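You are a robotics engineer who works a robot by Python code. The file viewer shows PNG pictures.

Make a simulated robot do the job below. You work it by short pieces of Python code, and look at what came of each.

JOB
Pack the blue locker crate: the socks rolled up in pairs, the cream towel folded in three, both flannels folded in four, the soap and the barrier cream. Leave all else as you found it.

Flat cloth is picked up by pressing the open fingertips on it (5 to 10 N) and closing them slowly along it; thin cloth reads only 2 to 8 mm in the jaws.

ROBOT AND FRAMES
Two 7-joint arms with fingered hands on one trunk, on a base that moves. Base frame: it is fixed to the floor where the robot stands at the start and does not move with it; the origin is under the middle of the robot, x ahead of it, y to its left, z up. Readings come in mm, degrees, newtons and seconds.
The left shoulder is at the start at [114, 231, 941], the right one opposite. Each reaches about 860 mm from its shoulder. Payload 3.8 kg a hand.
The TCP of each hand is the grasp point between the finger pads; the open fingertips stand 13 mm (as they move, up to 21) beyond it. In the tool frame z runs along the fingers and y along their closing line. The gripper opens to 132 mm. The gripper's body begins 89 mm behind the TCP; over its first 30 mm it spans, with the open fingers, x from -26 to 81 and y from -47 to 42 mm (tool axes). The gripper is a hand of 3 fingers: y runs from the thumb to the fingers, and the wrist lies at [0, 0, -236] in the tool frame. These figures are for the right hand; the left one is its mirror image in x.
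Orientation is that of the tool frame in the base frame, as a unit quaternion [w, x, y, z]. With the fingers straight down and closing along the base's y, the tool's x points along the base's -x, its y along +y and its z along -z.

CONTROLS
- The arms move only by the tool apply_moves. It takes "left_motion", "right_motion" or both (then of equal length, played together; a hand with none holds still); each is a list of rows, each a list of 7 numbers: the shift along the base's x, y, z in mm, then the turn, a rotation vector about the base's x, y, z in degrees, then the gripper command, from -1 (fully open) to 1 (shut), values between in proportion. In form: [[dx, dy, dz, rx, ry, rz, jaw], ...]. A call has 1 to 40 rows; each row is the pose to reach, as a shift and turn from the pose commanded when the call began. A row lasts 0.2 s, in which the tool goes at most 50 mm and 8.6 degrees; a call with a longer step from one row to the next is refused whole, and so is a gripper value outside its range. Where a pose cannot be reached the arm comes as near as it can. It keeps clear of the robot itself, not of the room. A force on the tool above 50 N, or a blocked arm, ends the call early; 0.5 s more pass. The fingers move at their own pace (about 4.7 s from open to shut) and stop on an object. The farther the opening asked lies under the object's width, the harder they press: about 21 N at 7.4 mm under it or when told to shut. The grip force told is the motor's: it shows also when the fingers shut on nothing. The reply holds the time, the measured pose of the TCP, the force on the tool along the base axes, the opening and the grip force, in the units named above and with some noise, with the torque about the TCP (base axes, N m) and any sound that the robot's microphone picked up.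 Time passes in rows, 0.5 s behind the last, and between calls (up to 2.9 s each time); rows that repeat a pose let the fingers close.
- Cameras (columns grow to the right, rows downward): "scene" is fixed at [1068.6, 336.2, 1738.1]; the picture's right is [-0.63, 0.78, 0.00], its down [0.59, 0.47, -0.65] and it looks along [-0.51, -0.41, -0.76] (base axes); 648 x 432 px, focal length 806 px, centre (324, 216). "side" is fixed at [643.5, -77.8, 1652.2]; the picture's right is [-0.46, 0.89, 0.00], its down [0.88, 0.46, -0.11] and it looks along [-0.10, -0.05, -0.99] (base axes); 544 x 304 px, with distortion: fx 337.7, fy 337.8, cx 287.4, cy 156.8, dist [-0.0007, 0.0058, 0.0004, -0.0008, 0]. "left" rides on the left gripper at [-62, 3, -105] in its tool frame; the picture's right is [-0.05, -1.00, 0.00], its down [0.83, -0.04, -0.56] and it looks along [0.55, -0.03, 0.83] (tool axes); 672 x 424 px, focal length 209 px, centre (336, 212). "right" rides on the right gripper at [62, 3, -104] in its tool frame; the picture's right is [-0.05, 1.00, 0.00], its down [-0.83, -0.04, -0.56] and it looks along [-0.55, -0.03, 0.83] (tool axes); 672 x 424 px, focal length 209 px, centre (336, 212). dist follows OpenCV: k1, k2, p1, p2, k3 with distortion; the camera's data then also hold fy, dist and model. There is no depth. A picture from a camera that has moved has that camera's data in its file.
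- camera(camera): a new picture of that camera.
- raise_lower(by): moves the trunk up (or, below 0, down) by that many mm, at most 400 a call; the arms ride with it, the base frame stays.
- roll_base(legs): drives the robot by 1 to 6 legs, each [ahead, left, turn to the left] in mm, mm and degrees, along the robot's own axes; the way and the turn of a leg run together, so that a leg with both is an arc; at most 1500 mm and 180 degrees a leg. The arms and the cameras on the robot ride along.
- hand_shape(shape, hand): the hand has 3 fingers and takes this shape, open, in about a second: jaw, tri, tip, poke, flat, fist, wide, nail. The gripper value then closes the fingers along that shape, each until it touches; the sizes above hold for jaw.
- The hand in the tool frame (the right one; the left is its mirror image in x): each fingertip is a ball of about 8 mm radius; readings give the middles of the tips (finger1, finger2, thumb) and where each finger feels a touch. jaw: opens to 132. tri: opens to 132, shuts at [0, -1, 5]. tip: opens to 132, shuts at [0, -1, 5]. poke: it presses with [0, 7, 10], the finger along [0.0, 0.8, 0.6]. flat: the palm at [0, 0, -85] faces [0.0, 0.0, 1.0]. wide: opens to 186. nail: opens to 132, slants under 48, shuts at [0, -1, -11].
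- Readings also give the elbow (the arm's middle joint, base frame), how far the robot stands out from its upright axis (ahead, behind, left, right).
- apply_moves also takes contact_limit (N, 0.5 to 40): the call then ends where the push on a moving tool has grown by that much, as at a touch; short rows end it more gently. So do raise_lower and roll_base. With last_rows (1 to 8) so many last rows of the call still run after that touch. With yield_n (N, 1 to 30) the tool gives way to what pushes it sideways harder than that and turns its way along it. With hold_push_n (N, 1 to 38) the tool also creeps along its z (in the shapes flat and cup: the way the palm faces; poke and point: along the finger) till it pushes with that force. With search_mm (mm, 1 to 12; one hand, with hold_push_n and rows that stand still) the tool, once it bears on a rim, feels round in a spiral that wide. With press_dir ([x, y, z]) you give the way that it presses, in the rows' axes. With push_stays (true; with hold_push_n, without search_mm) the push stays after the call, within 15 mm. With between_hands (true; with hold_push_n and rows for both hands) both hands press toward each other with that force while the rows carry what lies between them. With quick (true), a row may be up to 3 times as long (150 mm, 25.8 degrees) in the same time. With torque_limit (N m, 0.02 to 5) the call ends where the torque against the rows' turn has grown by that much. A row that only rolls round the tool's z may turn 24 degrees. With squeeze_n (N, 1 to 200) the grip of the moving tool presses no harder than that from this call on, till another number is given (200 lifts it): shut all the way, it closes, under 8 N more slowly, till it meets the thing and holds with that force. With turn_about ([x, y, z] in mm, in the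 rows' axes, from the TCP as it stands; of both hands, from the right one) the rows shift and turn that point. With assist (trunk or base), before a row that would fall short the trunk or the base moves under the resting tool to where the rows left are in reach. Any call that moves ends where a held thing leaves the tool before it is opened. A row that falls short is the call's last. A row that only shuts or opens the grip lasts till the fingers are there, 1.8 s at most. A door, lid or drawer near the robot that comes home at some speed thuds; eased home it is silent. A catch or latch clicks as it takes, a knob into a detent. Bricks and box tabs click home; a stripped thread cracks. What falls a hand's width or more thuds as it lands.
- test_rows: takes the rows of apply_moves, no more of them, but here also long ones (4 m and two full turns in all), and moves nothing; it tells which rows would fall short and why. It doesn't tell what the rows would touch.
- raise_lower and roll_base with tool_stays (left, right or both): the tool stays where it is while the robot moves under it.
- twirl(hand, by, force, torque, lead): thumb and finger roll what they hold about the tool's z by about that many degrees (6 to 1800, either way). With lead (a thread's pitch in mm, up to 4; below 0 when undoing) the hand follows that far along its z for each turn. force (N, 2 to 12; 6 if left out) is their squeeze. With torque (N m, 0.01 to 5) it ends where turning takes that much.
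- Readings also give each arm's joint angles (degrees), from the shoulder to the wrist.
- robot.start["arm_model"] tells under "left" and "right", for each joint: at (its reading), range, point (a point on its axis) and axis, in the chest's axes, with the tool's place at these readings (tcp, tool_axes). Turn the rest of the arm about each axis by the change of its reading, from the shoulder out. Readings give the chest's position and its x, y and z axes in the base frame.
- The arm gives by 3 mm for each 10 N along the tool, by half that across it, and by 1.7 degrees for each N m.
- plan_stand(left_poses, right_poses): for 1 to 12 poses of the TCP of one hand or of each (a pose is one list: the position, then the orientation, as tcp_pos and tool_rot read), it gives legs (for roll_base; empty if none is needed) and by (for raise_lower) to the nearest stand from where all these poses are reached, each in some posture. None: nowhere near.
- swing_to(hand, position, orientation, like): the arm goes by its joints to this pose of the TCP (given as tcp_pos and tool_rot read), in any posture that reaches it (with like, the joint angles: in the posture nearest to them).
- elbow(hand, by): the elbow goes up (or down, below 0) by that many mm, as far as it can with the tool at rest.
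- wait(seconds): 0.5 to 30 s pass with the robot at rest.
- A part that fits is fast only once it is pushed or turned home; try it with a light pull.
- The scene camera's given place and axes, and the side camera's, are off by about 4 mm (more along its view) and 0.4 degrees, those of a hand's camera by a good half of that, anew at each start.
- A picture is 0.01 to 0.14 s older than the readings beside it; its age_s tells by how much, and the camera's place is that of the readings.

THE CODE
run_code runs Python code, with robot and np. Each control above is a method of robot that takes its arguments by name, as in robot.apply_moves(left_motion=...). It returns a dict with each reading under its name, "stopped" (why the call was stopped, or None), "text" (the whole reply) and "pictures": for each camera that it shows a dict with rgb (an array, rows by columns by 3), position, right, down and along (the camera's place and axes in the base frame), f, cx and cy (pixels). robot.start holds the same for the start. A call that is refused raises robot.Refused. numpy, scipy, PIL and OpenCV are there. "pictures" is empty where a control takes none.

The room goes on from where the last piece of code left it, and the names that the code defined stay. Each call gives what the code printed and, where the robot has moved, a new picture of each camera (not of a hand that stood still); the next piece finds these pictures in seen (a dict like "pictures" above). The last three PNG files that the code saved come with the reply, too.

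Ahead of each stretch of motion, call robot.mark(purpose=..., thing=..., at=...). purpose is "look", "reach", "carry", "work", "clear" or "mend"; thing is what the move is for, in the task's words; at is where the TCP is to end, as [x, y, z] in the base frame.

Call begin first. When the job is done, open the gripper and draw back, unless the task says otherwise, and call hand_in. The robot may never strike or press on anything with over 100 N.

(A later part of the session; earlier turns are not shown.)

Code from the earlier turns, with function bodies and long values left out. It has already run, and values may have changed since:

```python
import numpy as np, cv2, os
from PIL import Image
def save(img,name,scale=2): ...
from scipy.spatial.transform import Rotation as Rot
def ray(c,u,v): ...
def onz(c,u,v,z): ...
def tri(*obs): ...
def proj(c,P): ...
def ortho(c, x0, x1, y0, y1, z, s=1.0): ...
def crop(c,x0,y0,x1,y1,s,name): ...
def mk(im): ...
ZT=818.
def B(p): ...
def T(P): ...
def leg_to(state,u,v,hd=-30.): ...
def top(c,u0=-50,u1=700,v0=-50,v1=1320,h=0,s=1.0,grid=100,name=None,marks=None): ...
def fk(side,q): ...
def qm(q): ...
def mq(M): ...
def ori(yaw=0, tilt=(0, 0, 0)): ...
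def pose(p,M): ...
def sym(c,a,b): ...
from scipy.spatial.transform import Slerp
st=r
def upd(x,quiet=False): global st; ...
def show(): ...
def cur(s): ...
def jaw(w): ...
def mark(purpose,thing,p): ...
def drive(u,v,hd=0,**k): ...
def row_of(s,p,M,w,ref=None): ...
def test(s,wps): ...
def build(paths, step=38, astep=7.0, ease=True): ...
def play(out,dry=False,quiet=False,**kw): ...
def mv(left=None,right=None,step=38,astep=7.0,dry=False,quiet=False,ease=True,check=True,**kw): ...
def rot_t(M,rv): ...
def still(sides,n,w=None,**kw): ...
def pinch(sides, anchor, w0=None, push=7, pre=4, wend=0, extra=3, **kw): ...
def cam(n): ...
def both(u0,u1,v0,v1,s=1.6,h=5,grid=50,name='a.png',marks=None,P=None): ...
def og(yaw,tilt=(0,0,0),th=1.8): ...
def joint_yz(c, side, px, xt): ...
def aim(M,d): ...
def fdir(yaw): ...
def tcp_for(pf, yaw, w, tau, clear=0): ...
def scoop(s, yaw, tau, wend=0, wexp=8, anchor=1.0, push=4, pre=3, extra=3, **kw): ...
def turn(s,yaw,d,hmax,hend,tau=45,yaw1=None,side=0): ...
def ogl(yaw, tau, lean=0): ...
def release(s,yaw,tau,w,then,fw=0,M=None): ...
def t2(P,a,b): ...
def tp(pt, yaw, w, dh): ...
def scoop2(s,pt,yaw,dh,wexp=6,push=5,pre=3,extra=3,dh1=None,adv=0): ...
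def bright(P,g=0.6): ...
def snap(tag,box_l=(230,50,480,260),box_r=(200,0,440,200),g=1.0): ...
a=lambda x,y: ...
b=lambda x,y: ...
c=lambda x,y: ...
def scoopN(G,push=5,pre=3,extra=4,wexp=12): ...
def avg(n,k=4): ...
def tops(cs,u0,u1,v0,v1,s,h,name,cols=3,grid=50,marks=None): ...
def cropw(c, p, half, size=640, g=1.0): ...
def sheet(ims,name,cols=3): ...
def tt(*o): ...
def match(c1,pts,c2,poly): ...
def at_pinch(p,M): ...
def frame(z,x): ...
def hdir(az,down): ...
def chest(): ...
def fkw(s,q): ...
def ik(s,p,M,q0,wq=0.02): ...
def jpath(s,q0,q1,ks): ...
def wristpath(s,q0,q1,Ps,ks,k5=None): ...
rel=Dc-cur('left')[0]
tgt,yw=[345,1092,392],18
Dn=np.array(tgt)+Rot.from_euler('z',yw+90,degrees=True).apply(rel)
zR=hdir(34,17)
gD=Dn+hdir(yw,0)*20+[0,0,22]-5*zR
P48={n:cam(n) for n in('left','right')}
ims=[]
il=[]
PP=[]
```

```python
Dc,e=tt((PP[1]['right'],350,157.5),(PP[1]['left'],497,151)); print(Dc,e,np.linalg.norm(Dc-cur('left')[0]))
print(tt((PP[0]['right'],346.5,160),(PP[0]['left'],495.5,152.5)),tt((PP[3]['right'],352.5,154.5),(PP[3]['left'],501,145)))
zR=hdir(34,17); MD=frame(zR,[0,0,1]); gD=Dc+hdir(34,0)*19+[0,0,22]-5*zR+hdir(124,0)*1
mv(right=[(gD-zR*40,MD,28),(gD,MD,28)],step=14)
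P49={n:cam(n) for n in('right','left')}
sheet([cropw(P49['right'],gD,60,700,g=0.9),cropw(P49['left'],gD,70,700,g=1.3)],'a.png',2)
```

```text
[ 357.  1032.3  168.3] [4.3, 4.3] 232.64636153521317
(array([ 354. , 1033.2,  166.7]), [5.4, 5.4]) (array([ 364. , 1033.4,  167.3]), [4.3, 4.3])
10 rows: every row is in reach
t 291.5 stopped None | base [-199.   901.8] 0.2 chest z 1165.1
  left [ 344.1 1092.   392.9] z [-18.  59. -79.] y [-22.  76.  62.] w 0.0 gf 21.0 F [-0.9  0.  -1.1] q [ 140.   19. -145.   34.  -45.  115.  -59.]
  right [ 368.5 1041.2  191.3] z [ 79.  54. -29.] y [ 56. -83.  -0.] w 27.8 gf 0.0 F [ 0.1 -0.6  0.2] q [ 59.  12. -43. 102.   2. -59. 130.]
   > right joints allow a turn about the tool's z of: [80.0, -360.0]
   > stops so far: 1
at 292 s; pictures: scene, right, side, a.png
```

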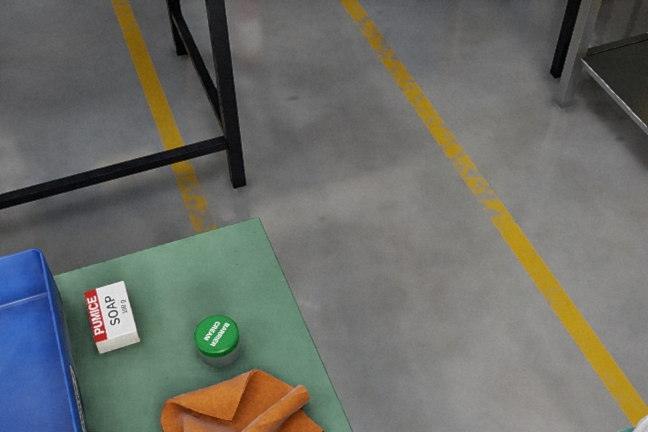

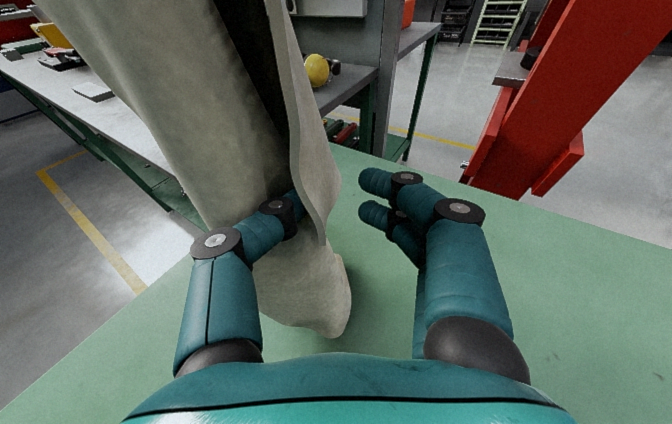

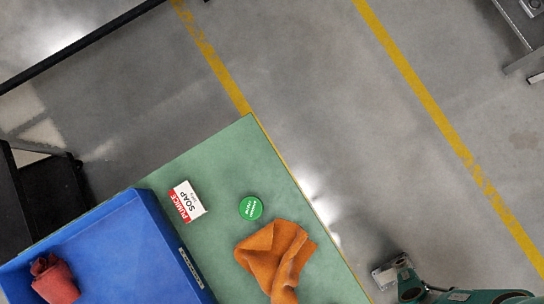

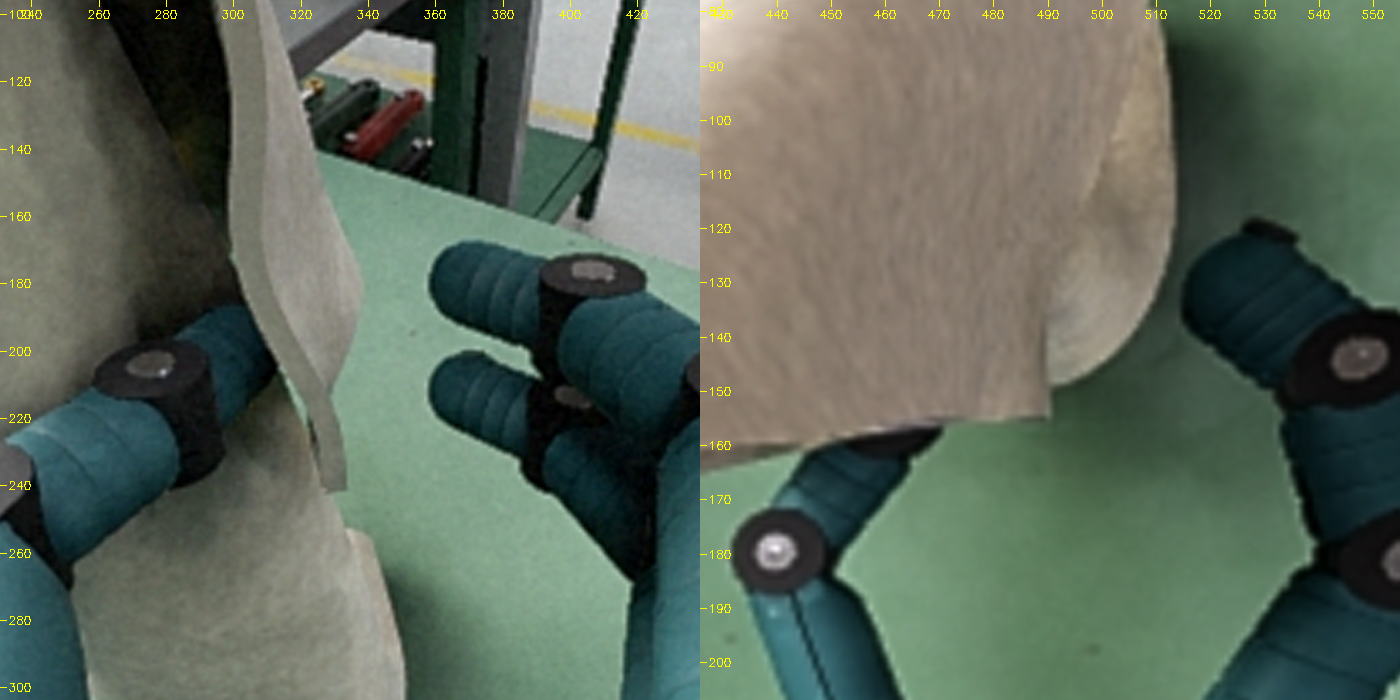

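```python
still(['right'],3,w=0); print(st['right_fingertips'])
mark('work','the cream towel (spread it)',[470,790,420])
MS=og(-90,th=38)
pl0,Ml0=cur('left'); pr0,Mr0=cur('right')
sl=Slerp([0,1],Rot.from_matrix([Ml0,MS])); sr=Slerp([0,1],Rot.from_matrix([Mr0,MS]))
ks=[.33,.66,1]; PL=np.array([[375,1070,405],[420,1040,415],[470,1014,420.]]); PR=np.array([[395,955,230],[435,850,320],[470,790,420.]])
print(np.linalg.norm(PL-PR,axis=1))
mv(left=[(p,sl(k).as_matrix(),0) for p,k in zip(PL,ks)],right=[(p,sr(k).as_matrix(),0) for p,k in zip(PR,ks)],step=28,astep=6.5)
```

```text
t 296.4 stopped None | base [-199.   901.8] 0.2 chest z 1165.1
  left [ 344.2 1092.   392.8] z [-18.  59. -79.] y [-22.  76.  62.] w 0.0 gf 20.9 F [-0.8 -0.  -1.3] q [ 140.   19. -145.   34.  -45.  115.  -59.]
  right [ 368.5 1041.1  191.2] z [ 79.  54. -29.] y [ 56. -83.  -0.] w 0.0 gf 20.9 F [-0.  -0.6  0.5] q [ 59.  12. -43. 102.   2. -59. 130.]
   > right joints allow a turn about the tool's z of: [80.0, -360.0]
   > stops so far: 1
[[12.3, 6.0, 5.9], [-12.1, 5.7, 5.8], [-0.2, -6.5, 5.0]]
[210.4 213.  224. ]
18 rows: every row is in reach
t 300.6 stopped None | base [-199.   901.8] 0.2 chest z 1165.5
  left [ 470.4 1014.3  420.1] z [ 61.   1. -79.] y [79.  0. 61.] w 0.0 gf 21.1 F [-0.5 -0.2 -0.9] q [ 141.   45. -110.   66.  -73.   64. -133.]
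  right [470.  790.1 420. ] z [ 62.  -0. -79.] y [79. -0. 62.] w 0.0 gf 20.5 F [-0.   0.1  0.2] q [110.  40. -47.  66.  60. -96.  43.]
   > left joints allow a turn about the tool's z of: [40.0, -320.0]
   > right joints allow a turn about the tool's z of: [180.0, -220.0]
   > stops so far: 1
at 301 s; pictures: scene, right, left, side
```

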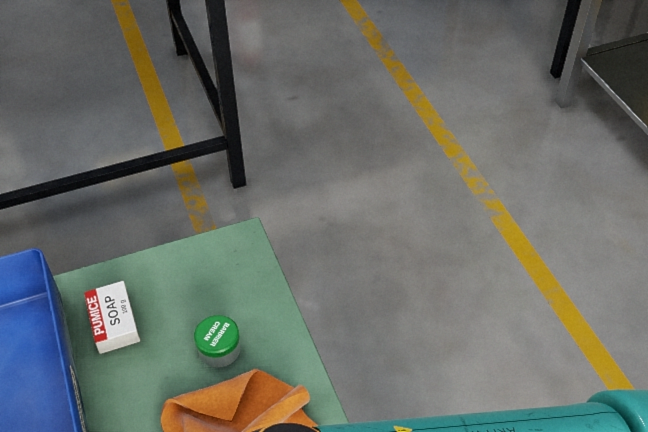

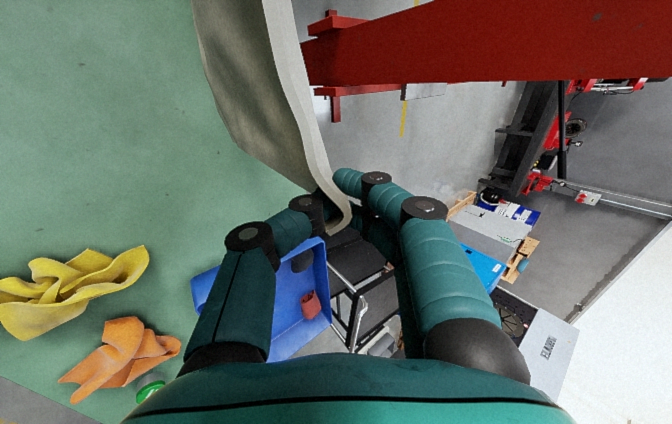

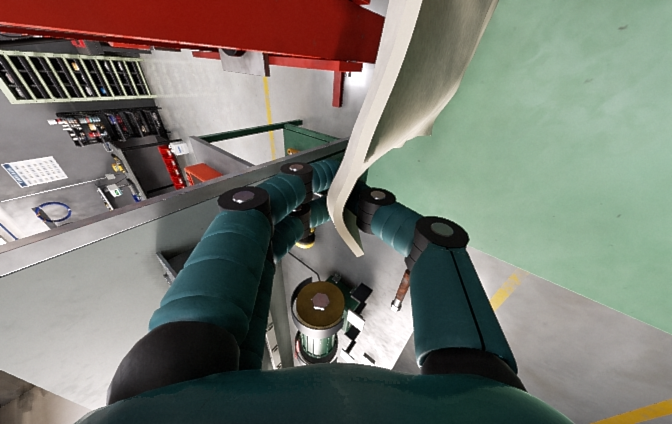

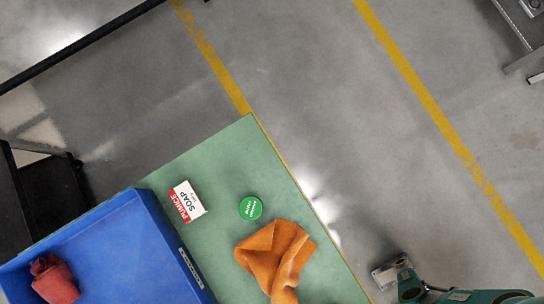

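```python
import inspect
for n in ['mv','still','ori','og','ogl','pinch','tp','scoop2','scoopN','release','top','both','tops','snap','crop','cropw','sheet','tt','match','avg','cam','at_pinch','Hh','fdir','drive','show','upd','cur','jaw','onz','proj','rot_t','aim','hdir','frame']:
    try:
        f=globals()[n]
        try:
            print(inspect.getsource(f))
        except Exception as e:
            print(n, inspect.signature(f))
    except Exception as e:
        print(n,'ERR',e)
show()
```

```text
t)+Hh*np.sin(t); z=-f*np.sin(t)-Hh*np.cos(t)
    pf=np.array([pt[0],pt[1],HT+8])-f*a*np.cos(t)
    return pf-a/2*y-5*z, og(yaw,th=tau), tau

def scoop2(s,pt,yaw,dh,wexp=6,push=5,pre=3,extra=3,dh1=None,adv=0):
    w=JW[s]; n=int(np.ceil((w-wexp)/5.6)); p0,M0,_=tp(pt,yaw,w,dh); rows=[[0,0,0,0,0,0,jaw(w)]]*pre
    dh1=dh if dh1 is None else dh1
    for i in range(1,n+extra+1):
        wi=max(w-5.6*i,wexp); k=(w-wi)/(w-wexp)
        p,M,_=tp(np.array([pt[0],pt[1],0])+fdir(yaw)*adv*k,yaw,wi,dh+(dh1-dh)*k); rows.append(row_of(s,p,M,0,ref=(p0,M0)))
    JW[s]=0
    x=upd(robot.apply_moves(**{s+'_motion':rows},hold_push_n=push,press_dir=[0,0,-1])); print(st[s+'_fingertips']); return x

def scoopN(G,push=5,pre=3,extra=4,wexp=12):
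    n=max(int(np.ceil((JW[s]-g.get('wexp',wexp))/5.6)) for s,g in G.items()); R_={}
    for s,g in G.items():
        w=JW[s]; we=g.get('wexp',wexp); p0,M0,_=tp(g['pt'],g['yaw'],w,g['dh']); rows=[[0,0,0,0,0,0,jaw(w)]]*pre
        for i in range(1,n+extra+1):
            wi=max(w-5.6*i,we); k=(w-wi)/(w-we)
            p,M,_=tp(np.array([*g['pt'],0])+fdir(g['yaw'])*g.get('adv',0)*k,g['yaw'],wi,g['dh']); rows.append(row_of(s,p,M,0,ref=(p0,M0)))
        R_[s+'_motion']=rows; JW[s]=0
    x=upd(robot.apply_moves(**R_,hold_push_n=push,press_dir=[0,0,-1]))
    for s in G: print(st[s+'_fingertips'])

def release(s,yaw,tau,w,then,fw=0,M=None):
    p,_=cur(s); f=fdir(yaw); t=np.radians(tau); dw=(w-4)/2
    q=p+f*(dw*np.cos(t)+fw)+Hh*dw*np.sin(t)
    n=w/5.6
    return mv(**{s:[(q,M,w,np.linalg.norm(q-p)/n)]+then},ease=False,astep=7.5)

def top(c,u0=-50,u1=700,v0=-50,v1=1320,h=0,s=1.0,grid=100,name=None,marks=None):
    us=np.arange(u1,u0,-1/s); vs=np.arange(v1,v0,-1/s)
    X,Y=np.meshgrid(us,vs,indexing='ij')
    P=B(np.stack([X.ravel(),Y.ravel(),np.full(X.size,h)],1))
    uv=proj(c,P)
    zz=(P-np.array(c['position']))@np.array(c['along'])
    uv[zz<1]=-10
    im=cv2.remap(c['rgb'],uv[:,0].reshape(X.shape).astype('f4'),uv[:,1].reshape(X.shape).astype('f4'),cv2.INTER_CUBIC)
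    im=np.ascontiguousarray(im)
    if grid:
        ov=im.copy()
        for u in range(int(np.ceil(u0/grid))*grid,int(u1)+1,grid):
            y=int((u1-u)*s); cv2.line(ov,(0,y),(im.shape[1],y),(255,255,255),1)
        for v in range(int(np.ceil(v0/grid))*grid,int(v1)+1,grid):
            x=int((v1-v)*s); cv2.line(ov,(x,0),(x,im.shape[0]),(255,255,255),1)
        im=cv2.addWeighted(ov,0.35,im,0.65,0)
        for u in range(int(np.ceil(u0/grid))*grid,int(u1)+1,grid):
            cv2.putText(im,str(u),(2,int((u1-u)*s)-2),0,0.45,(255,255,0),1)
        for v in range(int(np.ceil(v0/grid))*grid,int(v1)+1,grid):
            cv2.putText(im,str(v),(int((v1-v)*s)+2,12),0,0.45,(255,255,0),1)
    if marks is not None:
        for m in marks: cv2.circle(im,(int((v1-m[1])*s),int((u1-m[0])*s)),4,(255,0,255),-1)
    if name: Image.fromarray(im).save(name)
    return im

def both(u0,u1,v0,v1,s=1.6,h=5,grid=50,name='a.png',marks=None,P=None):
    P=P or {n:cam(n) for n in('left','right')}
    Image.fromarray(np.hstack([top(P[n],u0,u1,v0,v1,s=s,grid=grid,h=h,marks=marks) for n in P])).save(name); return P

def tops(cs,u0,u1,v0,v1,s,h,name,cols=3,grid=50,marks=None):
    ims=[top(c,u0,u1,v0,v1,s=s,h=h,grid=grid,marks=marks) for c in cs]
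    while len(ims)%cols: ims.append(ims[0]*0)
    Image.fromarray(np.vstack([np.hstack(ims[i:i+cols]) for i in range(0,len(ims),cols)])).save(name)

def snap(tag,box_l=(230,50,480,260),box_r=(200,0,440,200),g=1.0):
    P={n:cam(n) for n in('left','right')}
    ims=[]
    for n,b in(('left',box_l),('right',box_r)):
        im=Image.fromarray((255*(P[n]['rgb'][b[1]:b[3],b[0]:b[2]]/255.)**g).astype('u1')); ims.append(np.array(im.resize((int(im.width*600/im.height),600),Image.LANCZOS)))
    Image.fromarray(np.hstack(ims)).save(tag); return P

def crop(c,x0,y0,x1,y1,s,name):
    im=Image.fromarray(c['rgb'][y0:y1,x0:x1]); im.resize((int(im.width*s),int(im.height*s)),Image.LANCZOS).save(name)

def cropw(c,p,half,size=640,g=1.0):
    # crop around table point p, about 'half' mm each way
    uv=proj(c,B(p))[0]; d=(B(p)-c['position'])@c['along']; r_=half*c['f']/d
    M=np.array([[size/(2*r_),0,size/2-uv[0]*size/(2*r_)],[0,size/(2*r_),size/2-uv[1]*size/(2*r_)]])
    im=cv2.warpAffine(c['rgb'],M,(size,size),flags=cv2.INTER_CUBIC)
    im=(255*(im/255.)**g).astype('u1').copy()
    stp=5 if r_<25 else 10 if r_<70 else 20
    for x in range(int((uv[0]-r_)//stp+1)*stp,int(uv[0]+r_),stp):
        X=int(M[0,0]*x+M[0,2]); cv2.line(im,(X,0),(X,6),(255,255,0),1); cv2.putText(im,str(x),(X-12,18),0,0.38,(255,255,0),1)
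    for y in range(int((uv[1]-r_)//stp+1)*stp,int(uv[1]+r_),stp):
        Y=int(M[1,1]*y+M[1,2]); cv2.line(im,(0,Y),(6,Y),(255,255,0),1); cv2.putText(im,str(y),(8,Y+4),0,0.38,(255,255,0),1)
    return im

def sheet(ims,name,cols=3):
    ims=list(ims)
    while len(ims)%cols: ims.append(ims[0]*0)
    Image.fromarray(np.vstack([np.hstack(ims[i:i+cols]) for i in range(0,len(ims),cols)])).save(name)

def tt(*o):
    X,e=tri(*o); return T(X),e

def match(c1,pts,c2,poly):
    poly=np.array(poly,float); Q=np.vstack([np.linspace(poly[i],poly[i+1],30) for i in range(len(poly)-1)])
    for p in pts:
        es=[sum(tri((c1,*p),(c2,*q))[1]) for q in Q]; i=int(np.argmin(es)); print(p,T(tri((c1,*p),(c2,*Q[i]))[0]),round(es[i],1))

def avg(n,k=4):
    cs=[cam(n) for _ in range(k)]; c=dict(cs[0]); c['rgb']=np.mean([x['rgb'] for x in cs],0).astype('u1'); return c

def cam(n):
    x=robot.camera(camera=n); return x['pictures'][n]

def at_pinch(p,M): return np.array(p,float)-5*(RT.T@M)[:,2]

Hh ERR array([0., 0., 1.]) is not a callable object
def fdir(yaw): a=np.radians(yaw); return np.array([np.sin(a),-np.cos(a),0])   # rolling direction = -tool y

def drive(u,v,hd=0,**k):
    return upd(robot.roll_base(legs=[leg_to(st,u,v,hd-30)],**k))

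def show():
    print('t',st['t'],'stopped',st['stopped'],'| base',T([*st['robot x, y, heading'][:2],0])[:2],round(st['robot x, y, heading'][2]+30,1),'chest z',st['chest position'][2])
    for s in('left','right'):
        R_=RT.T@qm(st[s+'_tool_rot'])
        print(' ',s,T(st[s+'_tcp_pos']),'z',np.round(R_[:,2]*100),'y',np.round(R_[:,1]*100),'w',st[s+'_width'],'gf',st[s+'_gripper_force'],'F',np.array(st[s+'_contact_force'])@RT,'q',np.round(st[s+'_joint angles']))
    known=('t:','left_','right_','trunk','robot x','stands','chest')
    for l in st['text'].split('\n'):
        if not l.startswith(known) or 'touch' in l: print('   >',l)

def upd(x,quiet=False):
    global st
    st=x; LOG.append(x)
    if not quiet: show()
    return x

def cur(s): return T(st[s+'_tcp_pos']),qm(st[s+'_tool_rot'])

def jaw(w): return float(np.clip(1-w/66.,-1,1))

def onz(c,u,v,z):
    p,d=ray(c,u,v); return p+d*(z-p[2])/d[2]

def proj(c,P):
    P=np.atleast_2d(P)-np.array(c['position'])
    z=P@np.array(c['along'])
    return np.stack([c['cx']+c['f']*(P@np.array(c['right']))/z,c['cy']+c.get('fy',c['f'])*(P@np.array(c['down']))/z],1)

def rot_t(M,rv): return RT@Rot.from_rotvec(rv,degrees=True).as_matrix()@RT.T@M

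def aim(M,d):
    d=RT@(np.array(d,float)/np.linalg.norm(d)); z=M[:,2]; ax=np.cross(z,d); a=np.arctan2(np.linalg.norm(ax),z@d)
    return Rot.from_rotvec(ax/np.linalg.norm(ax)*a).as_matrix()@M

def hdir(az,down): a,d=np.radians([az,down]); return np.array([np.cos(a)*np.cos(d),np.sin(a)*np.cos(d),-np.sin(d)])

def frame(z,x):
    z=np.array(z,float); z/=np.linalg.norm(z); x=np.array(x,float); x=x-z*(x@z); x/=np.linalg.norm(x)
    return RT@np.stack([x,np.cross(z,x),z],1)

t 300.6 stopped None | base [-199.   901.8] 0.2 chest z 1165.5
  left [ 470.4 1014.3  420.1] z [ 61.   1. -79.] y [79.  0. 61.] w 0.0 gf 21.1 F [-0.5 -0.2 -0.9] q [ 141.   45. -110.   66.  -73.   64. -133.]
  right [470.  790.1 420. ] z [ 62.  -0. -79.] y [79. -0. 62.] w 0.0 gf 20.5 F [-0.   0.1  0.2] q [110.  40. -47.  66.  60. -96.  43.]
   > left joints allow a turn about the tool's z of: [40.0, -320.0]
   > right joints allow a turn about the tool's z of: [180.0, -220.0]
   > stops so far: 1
at 301 s; pictures: none, as the robot has not moved
```

```python
P50={n:avg(n) for n in('left','right')}
Image.fromarray(np.hstack([np.array(Image.fromarray(P50[n]['rgb']).resize((940,593),Image.LANCZOS)) for n in P50])).save('a.png')
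```

```text
at 304 s; pictures: a.png
```

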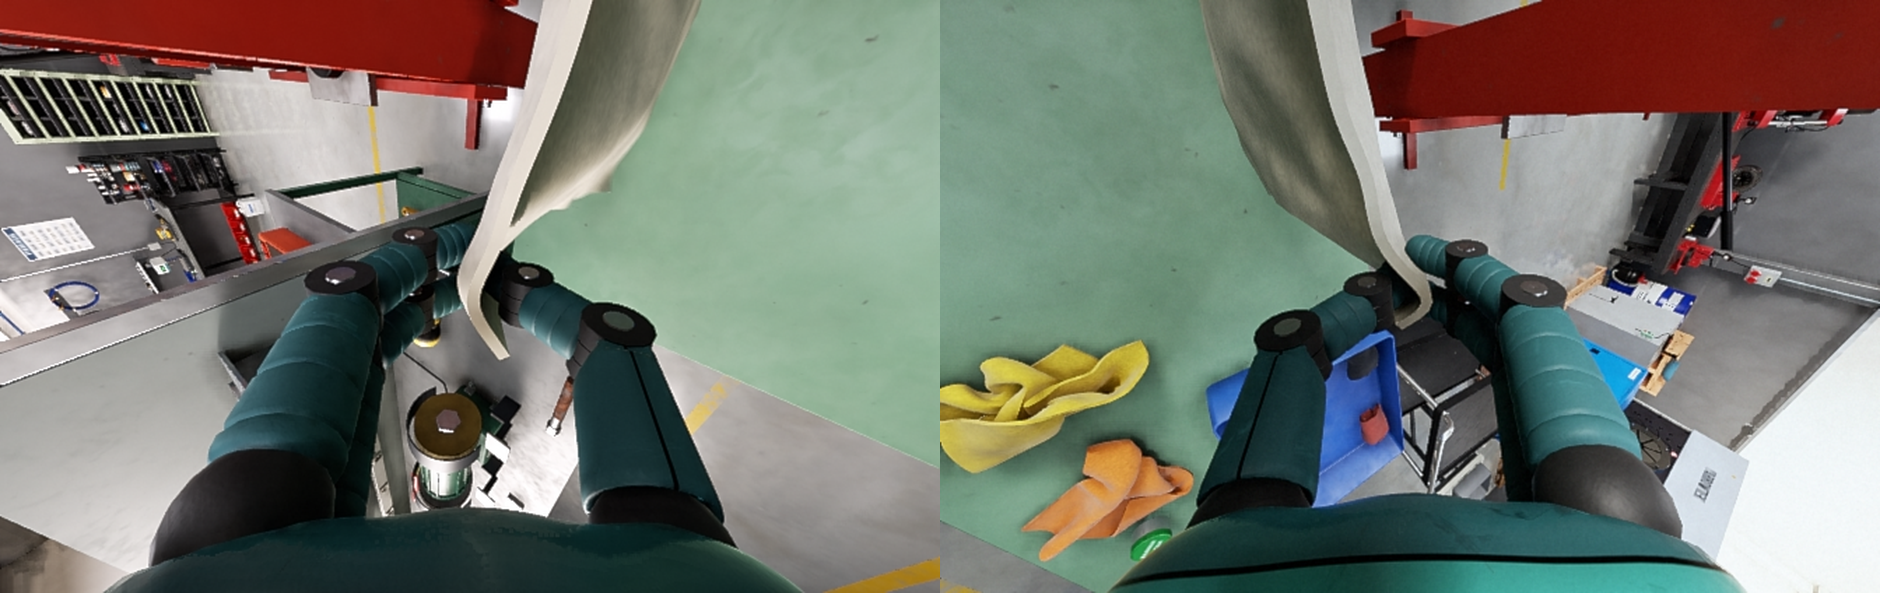

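```python
cl,cr=P50['left'],P50['right']
print(T(cl['position']),T(cr['position']))
crop(cl,300,0,540,280,3.4,'a.png'); crop(cr,160,0,400,280,3.4,'b.png')
for c,pts in((cl,[(437,136),(452,108),(475,65),(500,0),(405,147),(385,155)]),(cr,[(239,143),(215,110),(200,70),(187,0),(280,170)])):
    for p in pts:
        print(p,[np.round(T(onz(c,*p,ZT+h))) for h in (20,60,100)])
```

```text
[409.2 950.4 505.2] [408.1 851.7 503.5]
(437, 136) [array([ 515., 1051.,   20.]), array([ 506., 1043.,   60.]), array([ 497., 1034.,  100.])]
(452, 108) [array([504., 997.,  20.]), array([496., 993.,  60.]), array([489., 989., 100.])]
(475, 65) [array([491., 929.,  20.]), array([484., 931.,  60.]), array([477., 933., 100.])]
(500, 0) [array([488., 851.,  20.]), array([482., 859.,  60.]), array([475., 867., 100.])]
(405, 147) [array([ 576., 1088.,   20.]), array([ 562., 1076.,   60.]), array([ 548., 1065.,  100.])]
(385, 155) [array([ 621., 1118.,   20.]), array([ 603., 1104.,   60.]), array([ 586., 1091.,  100.])]
(239, 143) [array([517., 736.,  20.]), array([508., 745.,  60.]), array([499., 755., 100.])]
(215, 110) [array([493., 802.,  20.]), array([486., 806.,  60.]), array([479., 811., 100.])]
(200, 70) [array([491., 865.,  20.]), array([484., 864.,  60.]), array([477., 863., 100.])]
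(187, 0) [array([506., 952.,  20.]), array([498., 944.,  60.]), array([490., 935., 100.])]
(280, 170) [array([594., 652.,  20.]), array([578., 669.,  60.]), array([563., 685., 100.])]
at 304 s; pictures: a.png, b.png
```

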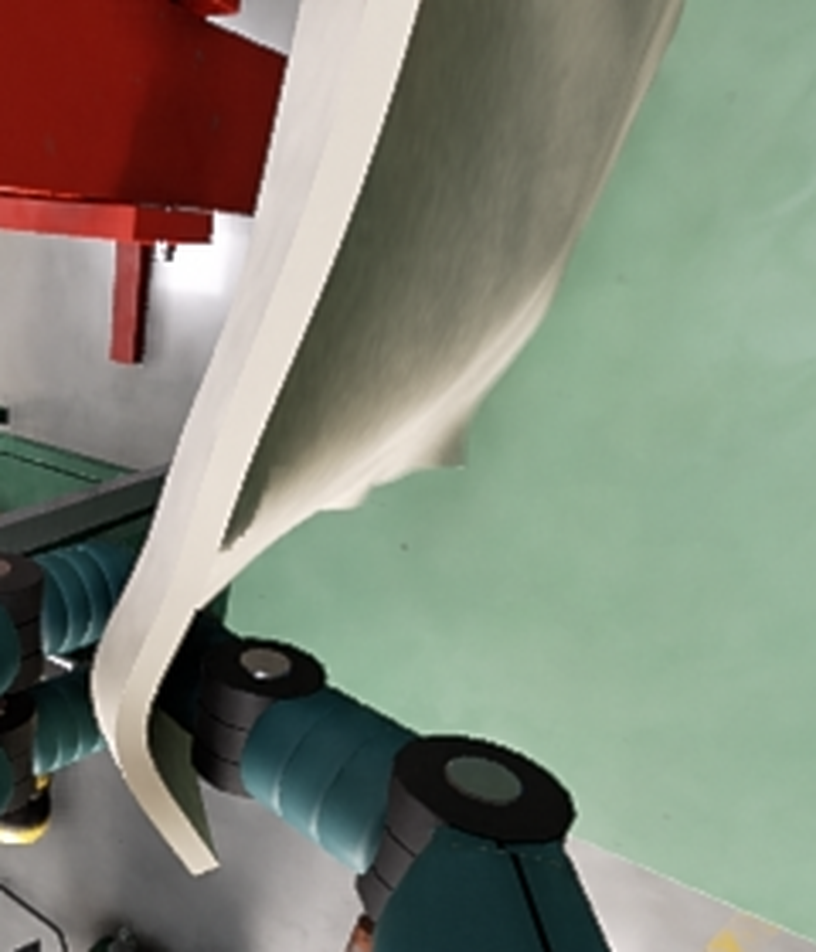

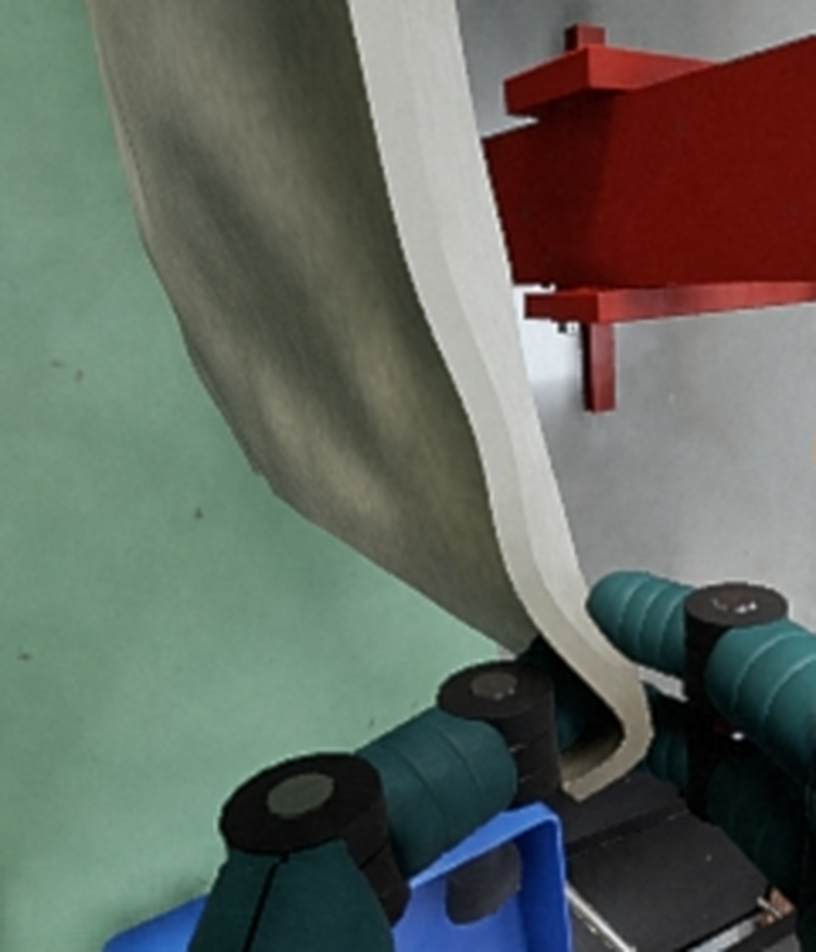

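```python
mark('work','cream towel',(160,1014,130))
path=[(430,345,32),(350,265,24),(255,188,16),(160,130,8)]
mv(left=[((u,1014,h),og(-90,th=t),0) for u,h,t in path],right=[((u,790,h),og(-90,th=t),0) for u,h,t in path],step=28)
P51={n:avg(n) for n in('left','right')}
Image.fromarray(np.hstack([np.array(Image.fromarray(P51[n]['rgb']).resize((940,593),Image.LANCZOS)) for n in P51])).save('a.png')
both(50,560,700,1110,s=1.8,h=5,P=P51,name='b.png');
```

```text
17 rows: every row is in reach
t 308.0 stopped None | base [-199.   901.8] 0.2 chest z 1165.5
  left [ 160.  1014.1  129.7] z [ 14.  -0. -99.] y [99. -0. 14.] w 0.0 gf 21.2 F [-0.3 -0.2 -0.6] q [ 136.   54. -121.  131.  -85.   50.  -86.]
  right [159.5 789.7 130.4] z [ 14.  -0. -99.] y [99.  0. 14.] w 0.0 gf 21.4 F [ 0.  -0.1  0.2] q [  80.   52.  -56.  131.   80. -101.   92.]
   > left joints allow a turn about the tool's z of: [80.0, -270.0]
   > right joints allow a turn about the tool's z of: [80.0, -260.0]
   > stops so far: 1
at 308 s; pictures: scene, right, left, side, a.png, b.png
```

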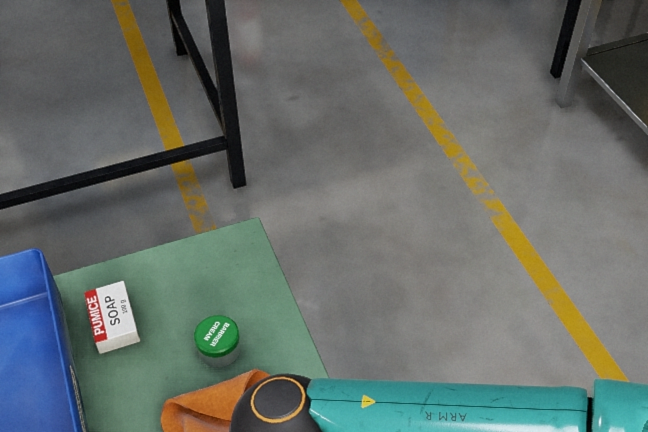

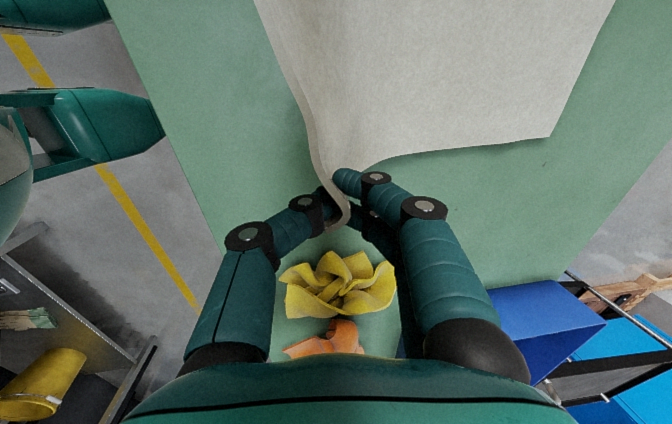

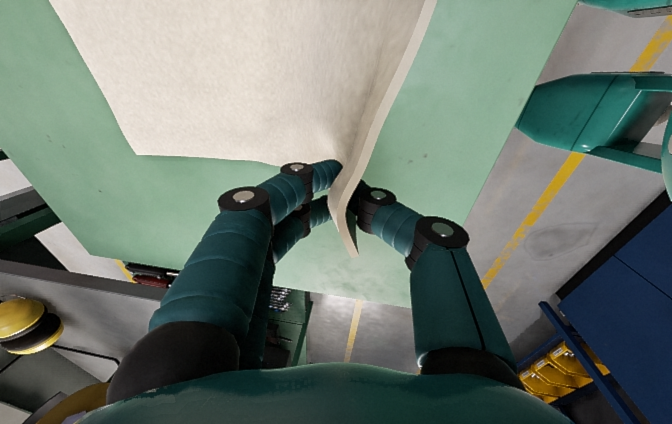

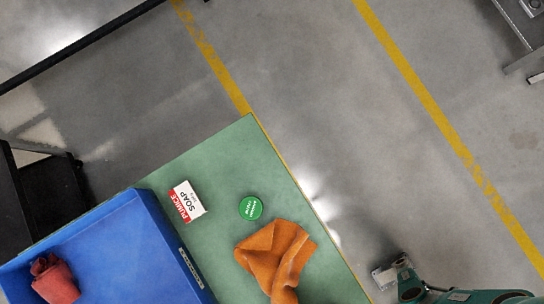

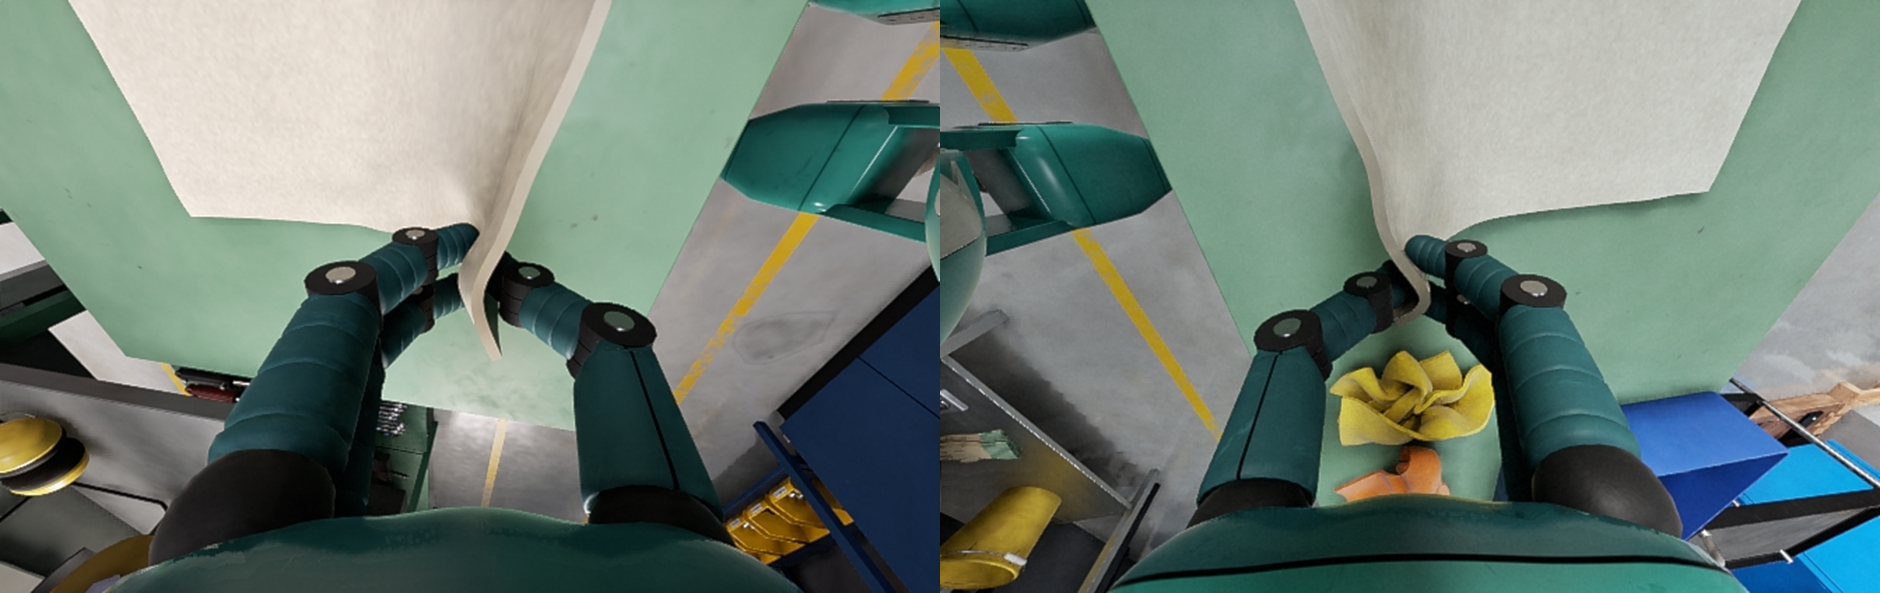

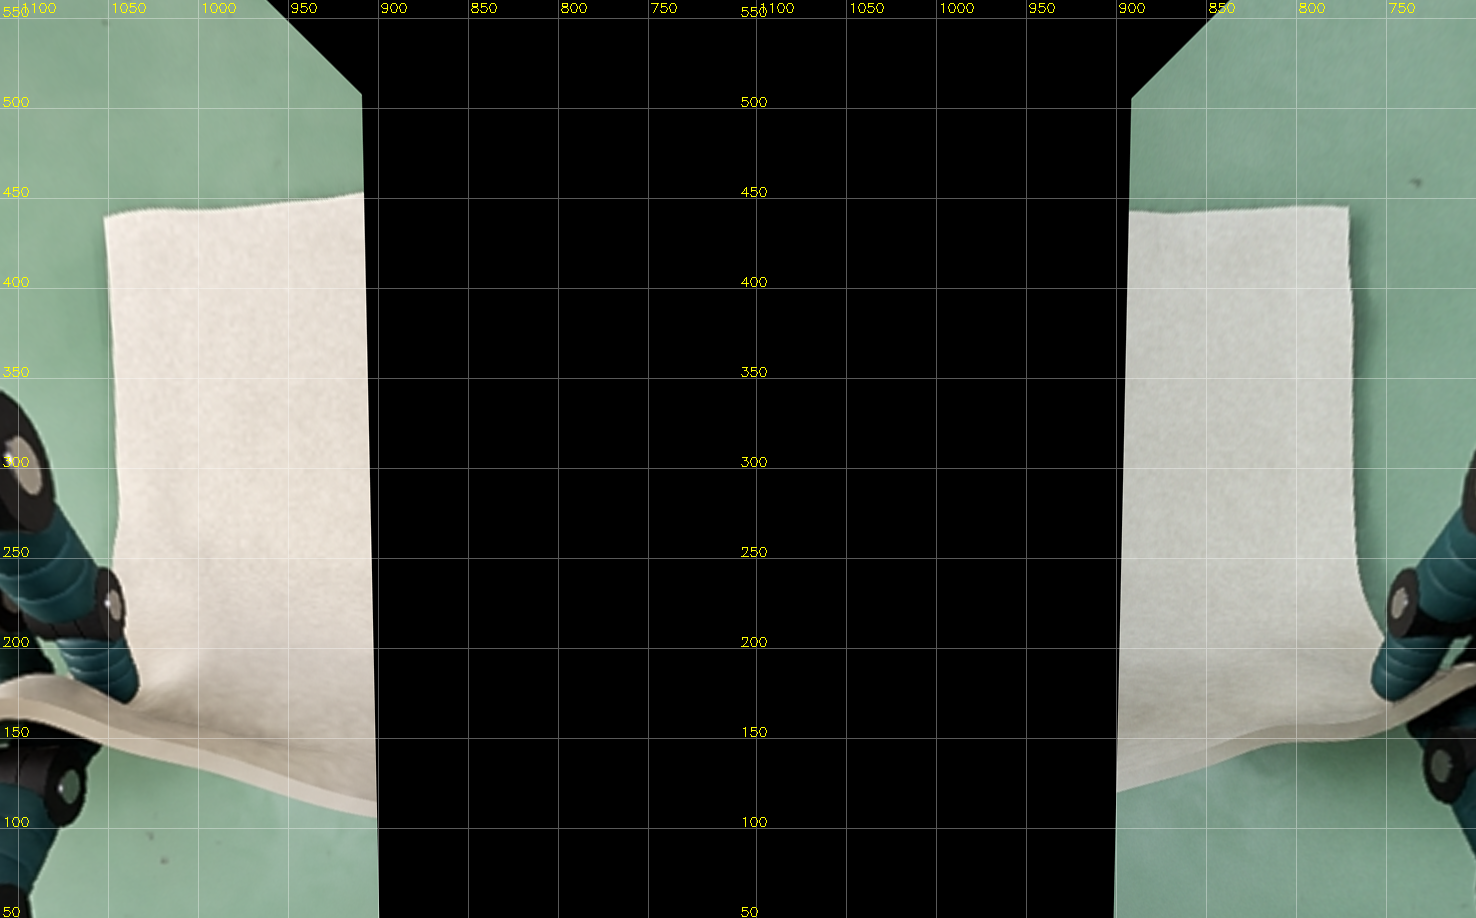

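```python
mark('work','cream towel',(250,1015,34))
path=[(118,128,0),(140,112,-8),(185,96,-16),(228,64,-22),(250,34,-25)]
mv(left=[((u,1015,h),og(-90,th=t),0) for u,h,t in path],right=[((u,791,h),og(-90,th=t),0) for u,h,t in path],step=18)
P52={n:avg(n) for n in('left','right')}
Image.fromarray(np.hstack([np.array(Image.fromarray(P52[n]['rgb']).resize((940,593),Image.LANCZOS)) for n in P52])).save('a.png')
both(50,480,700,1110,s=2.2,h=8,P=P52,name='b.png');
```

```text
13 rows: every row is in reach
t 311.4 stopped None | base [-199.   901.8] 0.2 chest z 1165.4
  left [ 249.2 1014.1   34.1] z [-42.  -0. -91.] y [ 91.   0. -42.] w 0.0 gf 21.3 F [-0.8 -0.2 -0.3] q [ 106.   38. -111.   74.  -50.   76. -138.]
  right [250.2 790.5  33.2] z [-43.   0. -91.] y [ 91.   0. -43.] w 0.0 gf 20.8 F [-0.4 -0.1  0.2] q [  80.   36.  -65.   73.   95. -102.   53.]
   > left joints allow a turn about the tool's z of: [40.0, -330.0]
   > right joints allow a turn about the tool's z of: [120.0, -220.0]
   > stops so far: 1
at 311 s; pictures: scene, right, left, side, a.png, b.png
```

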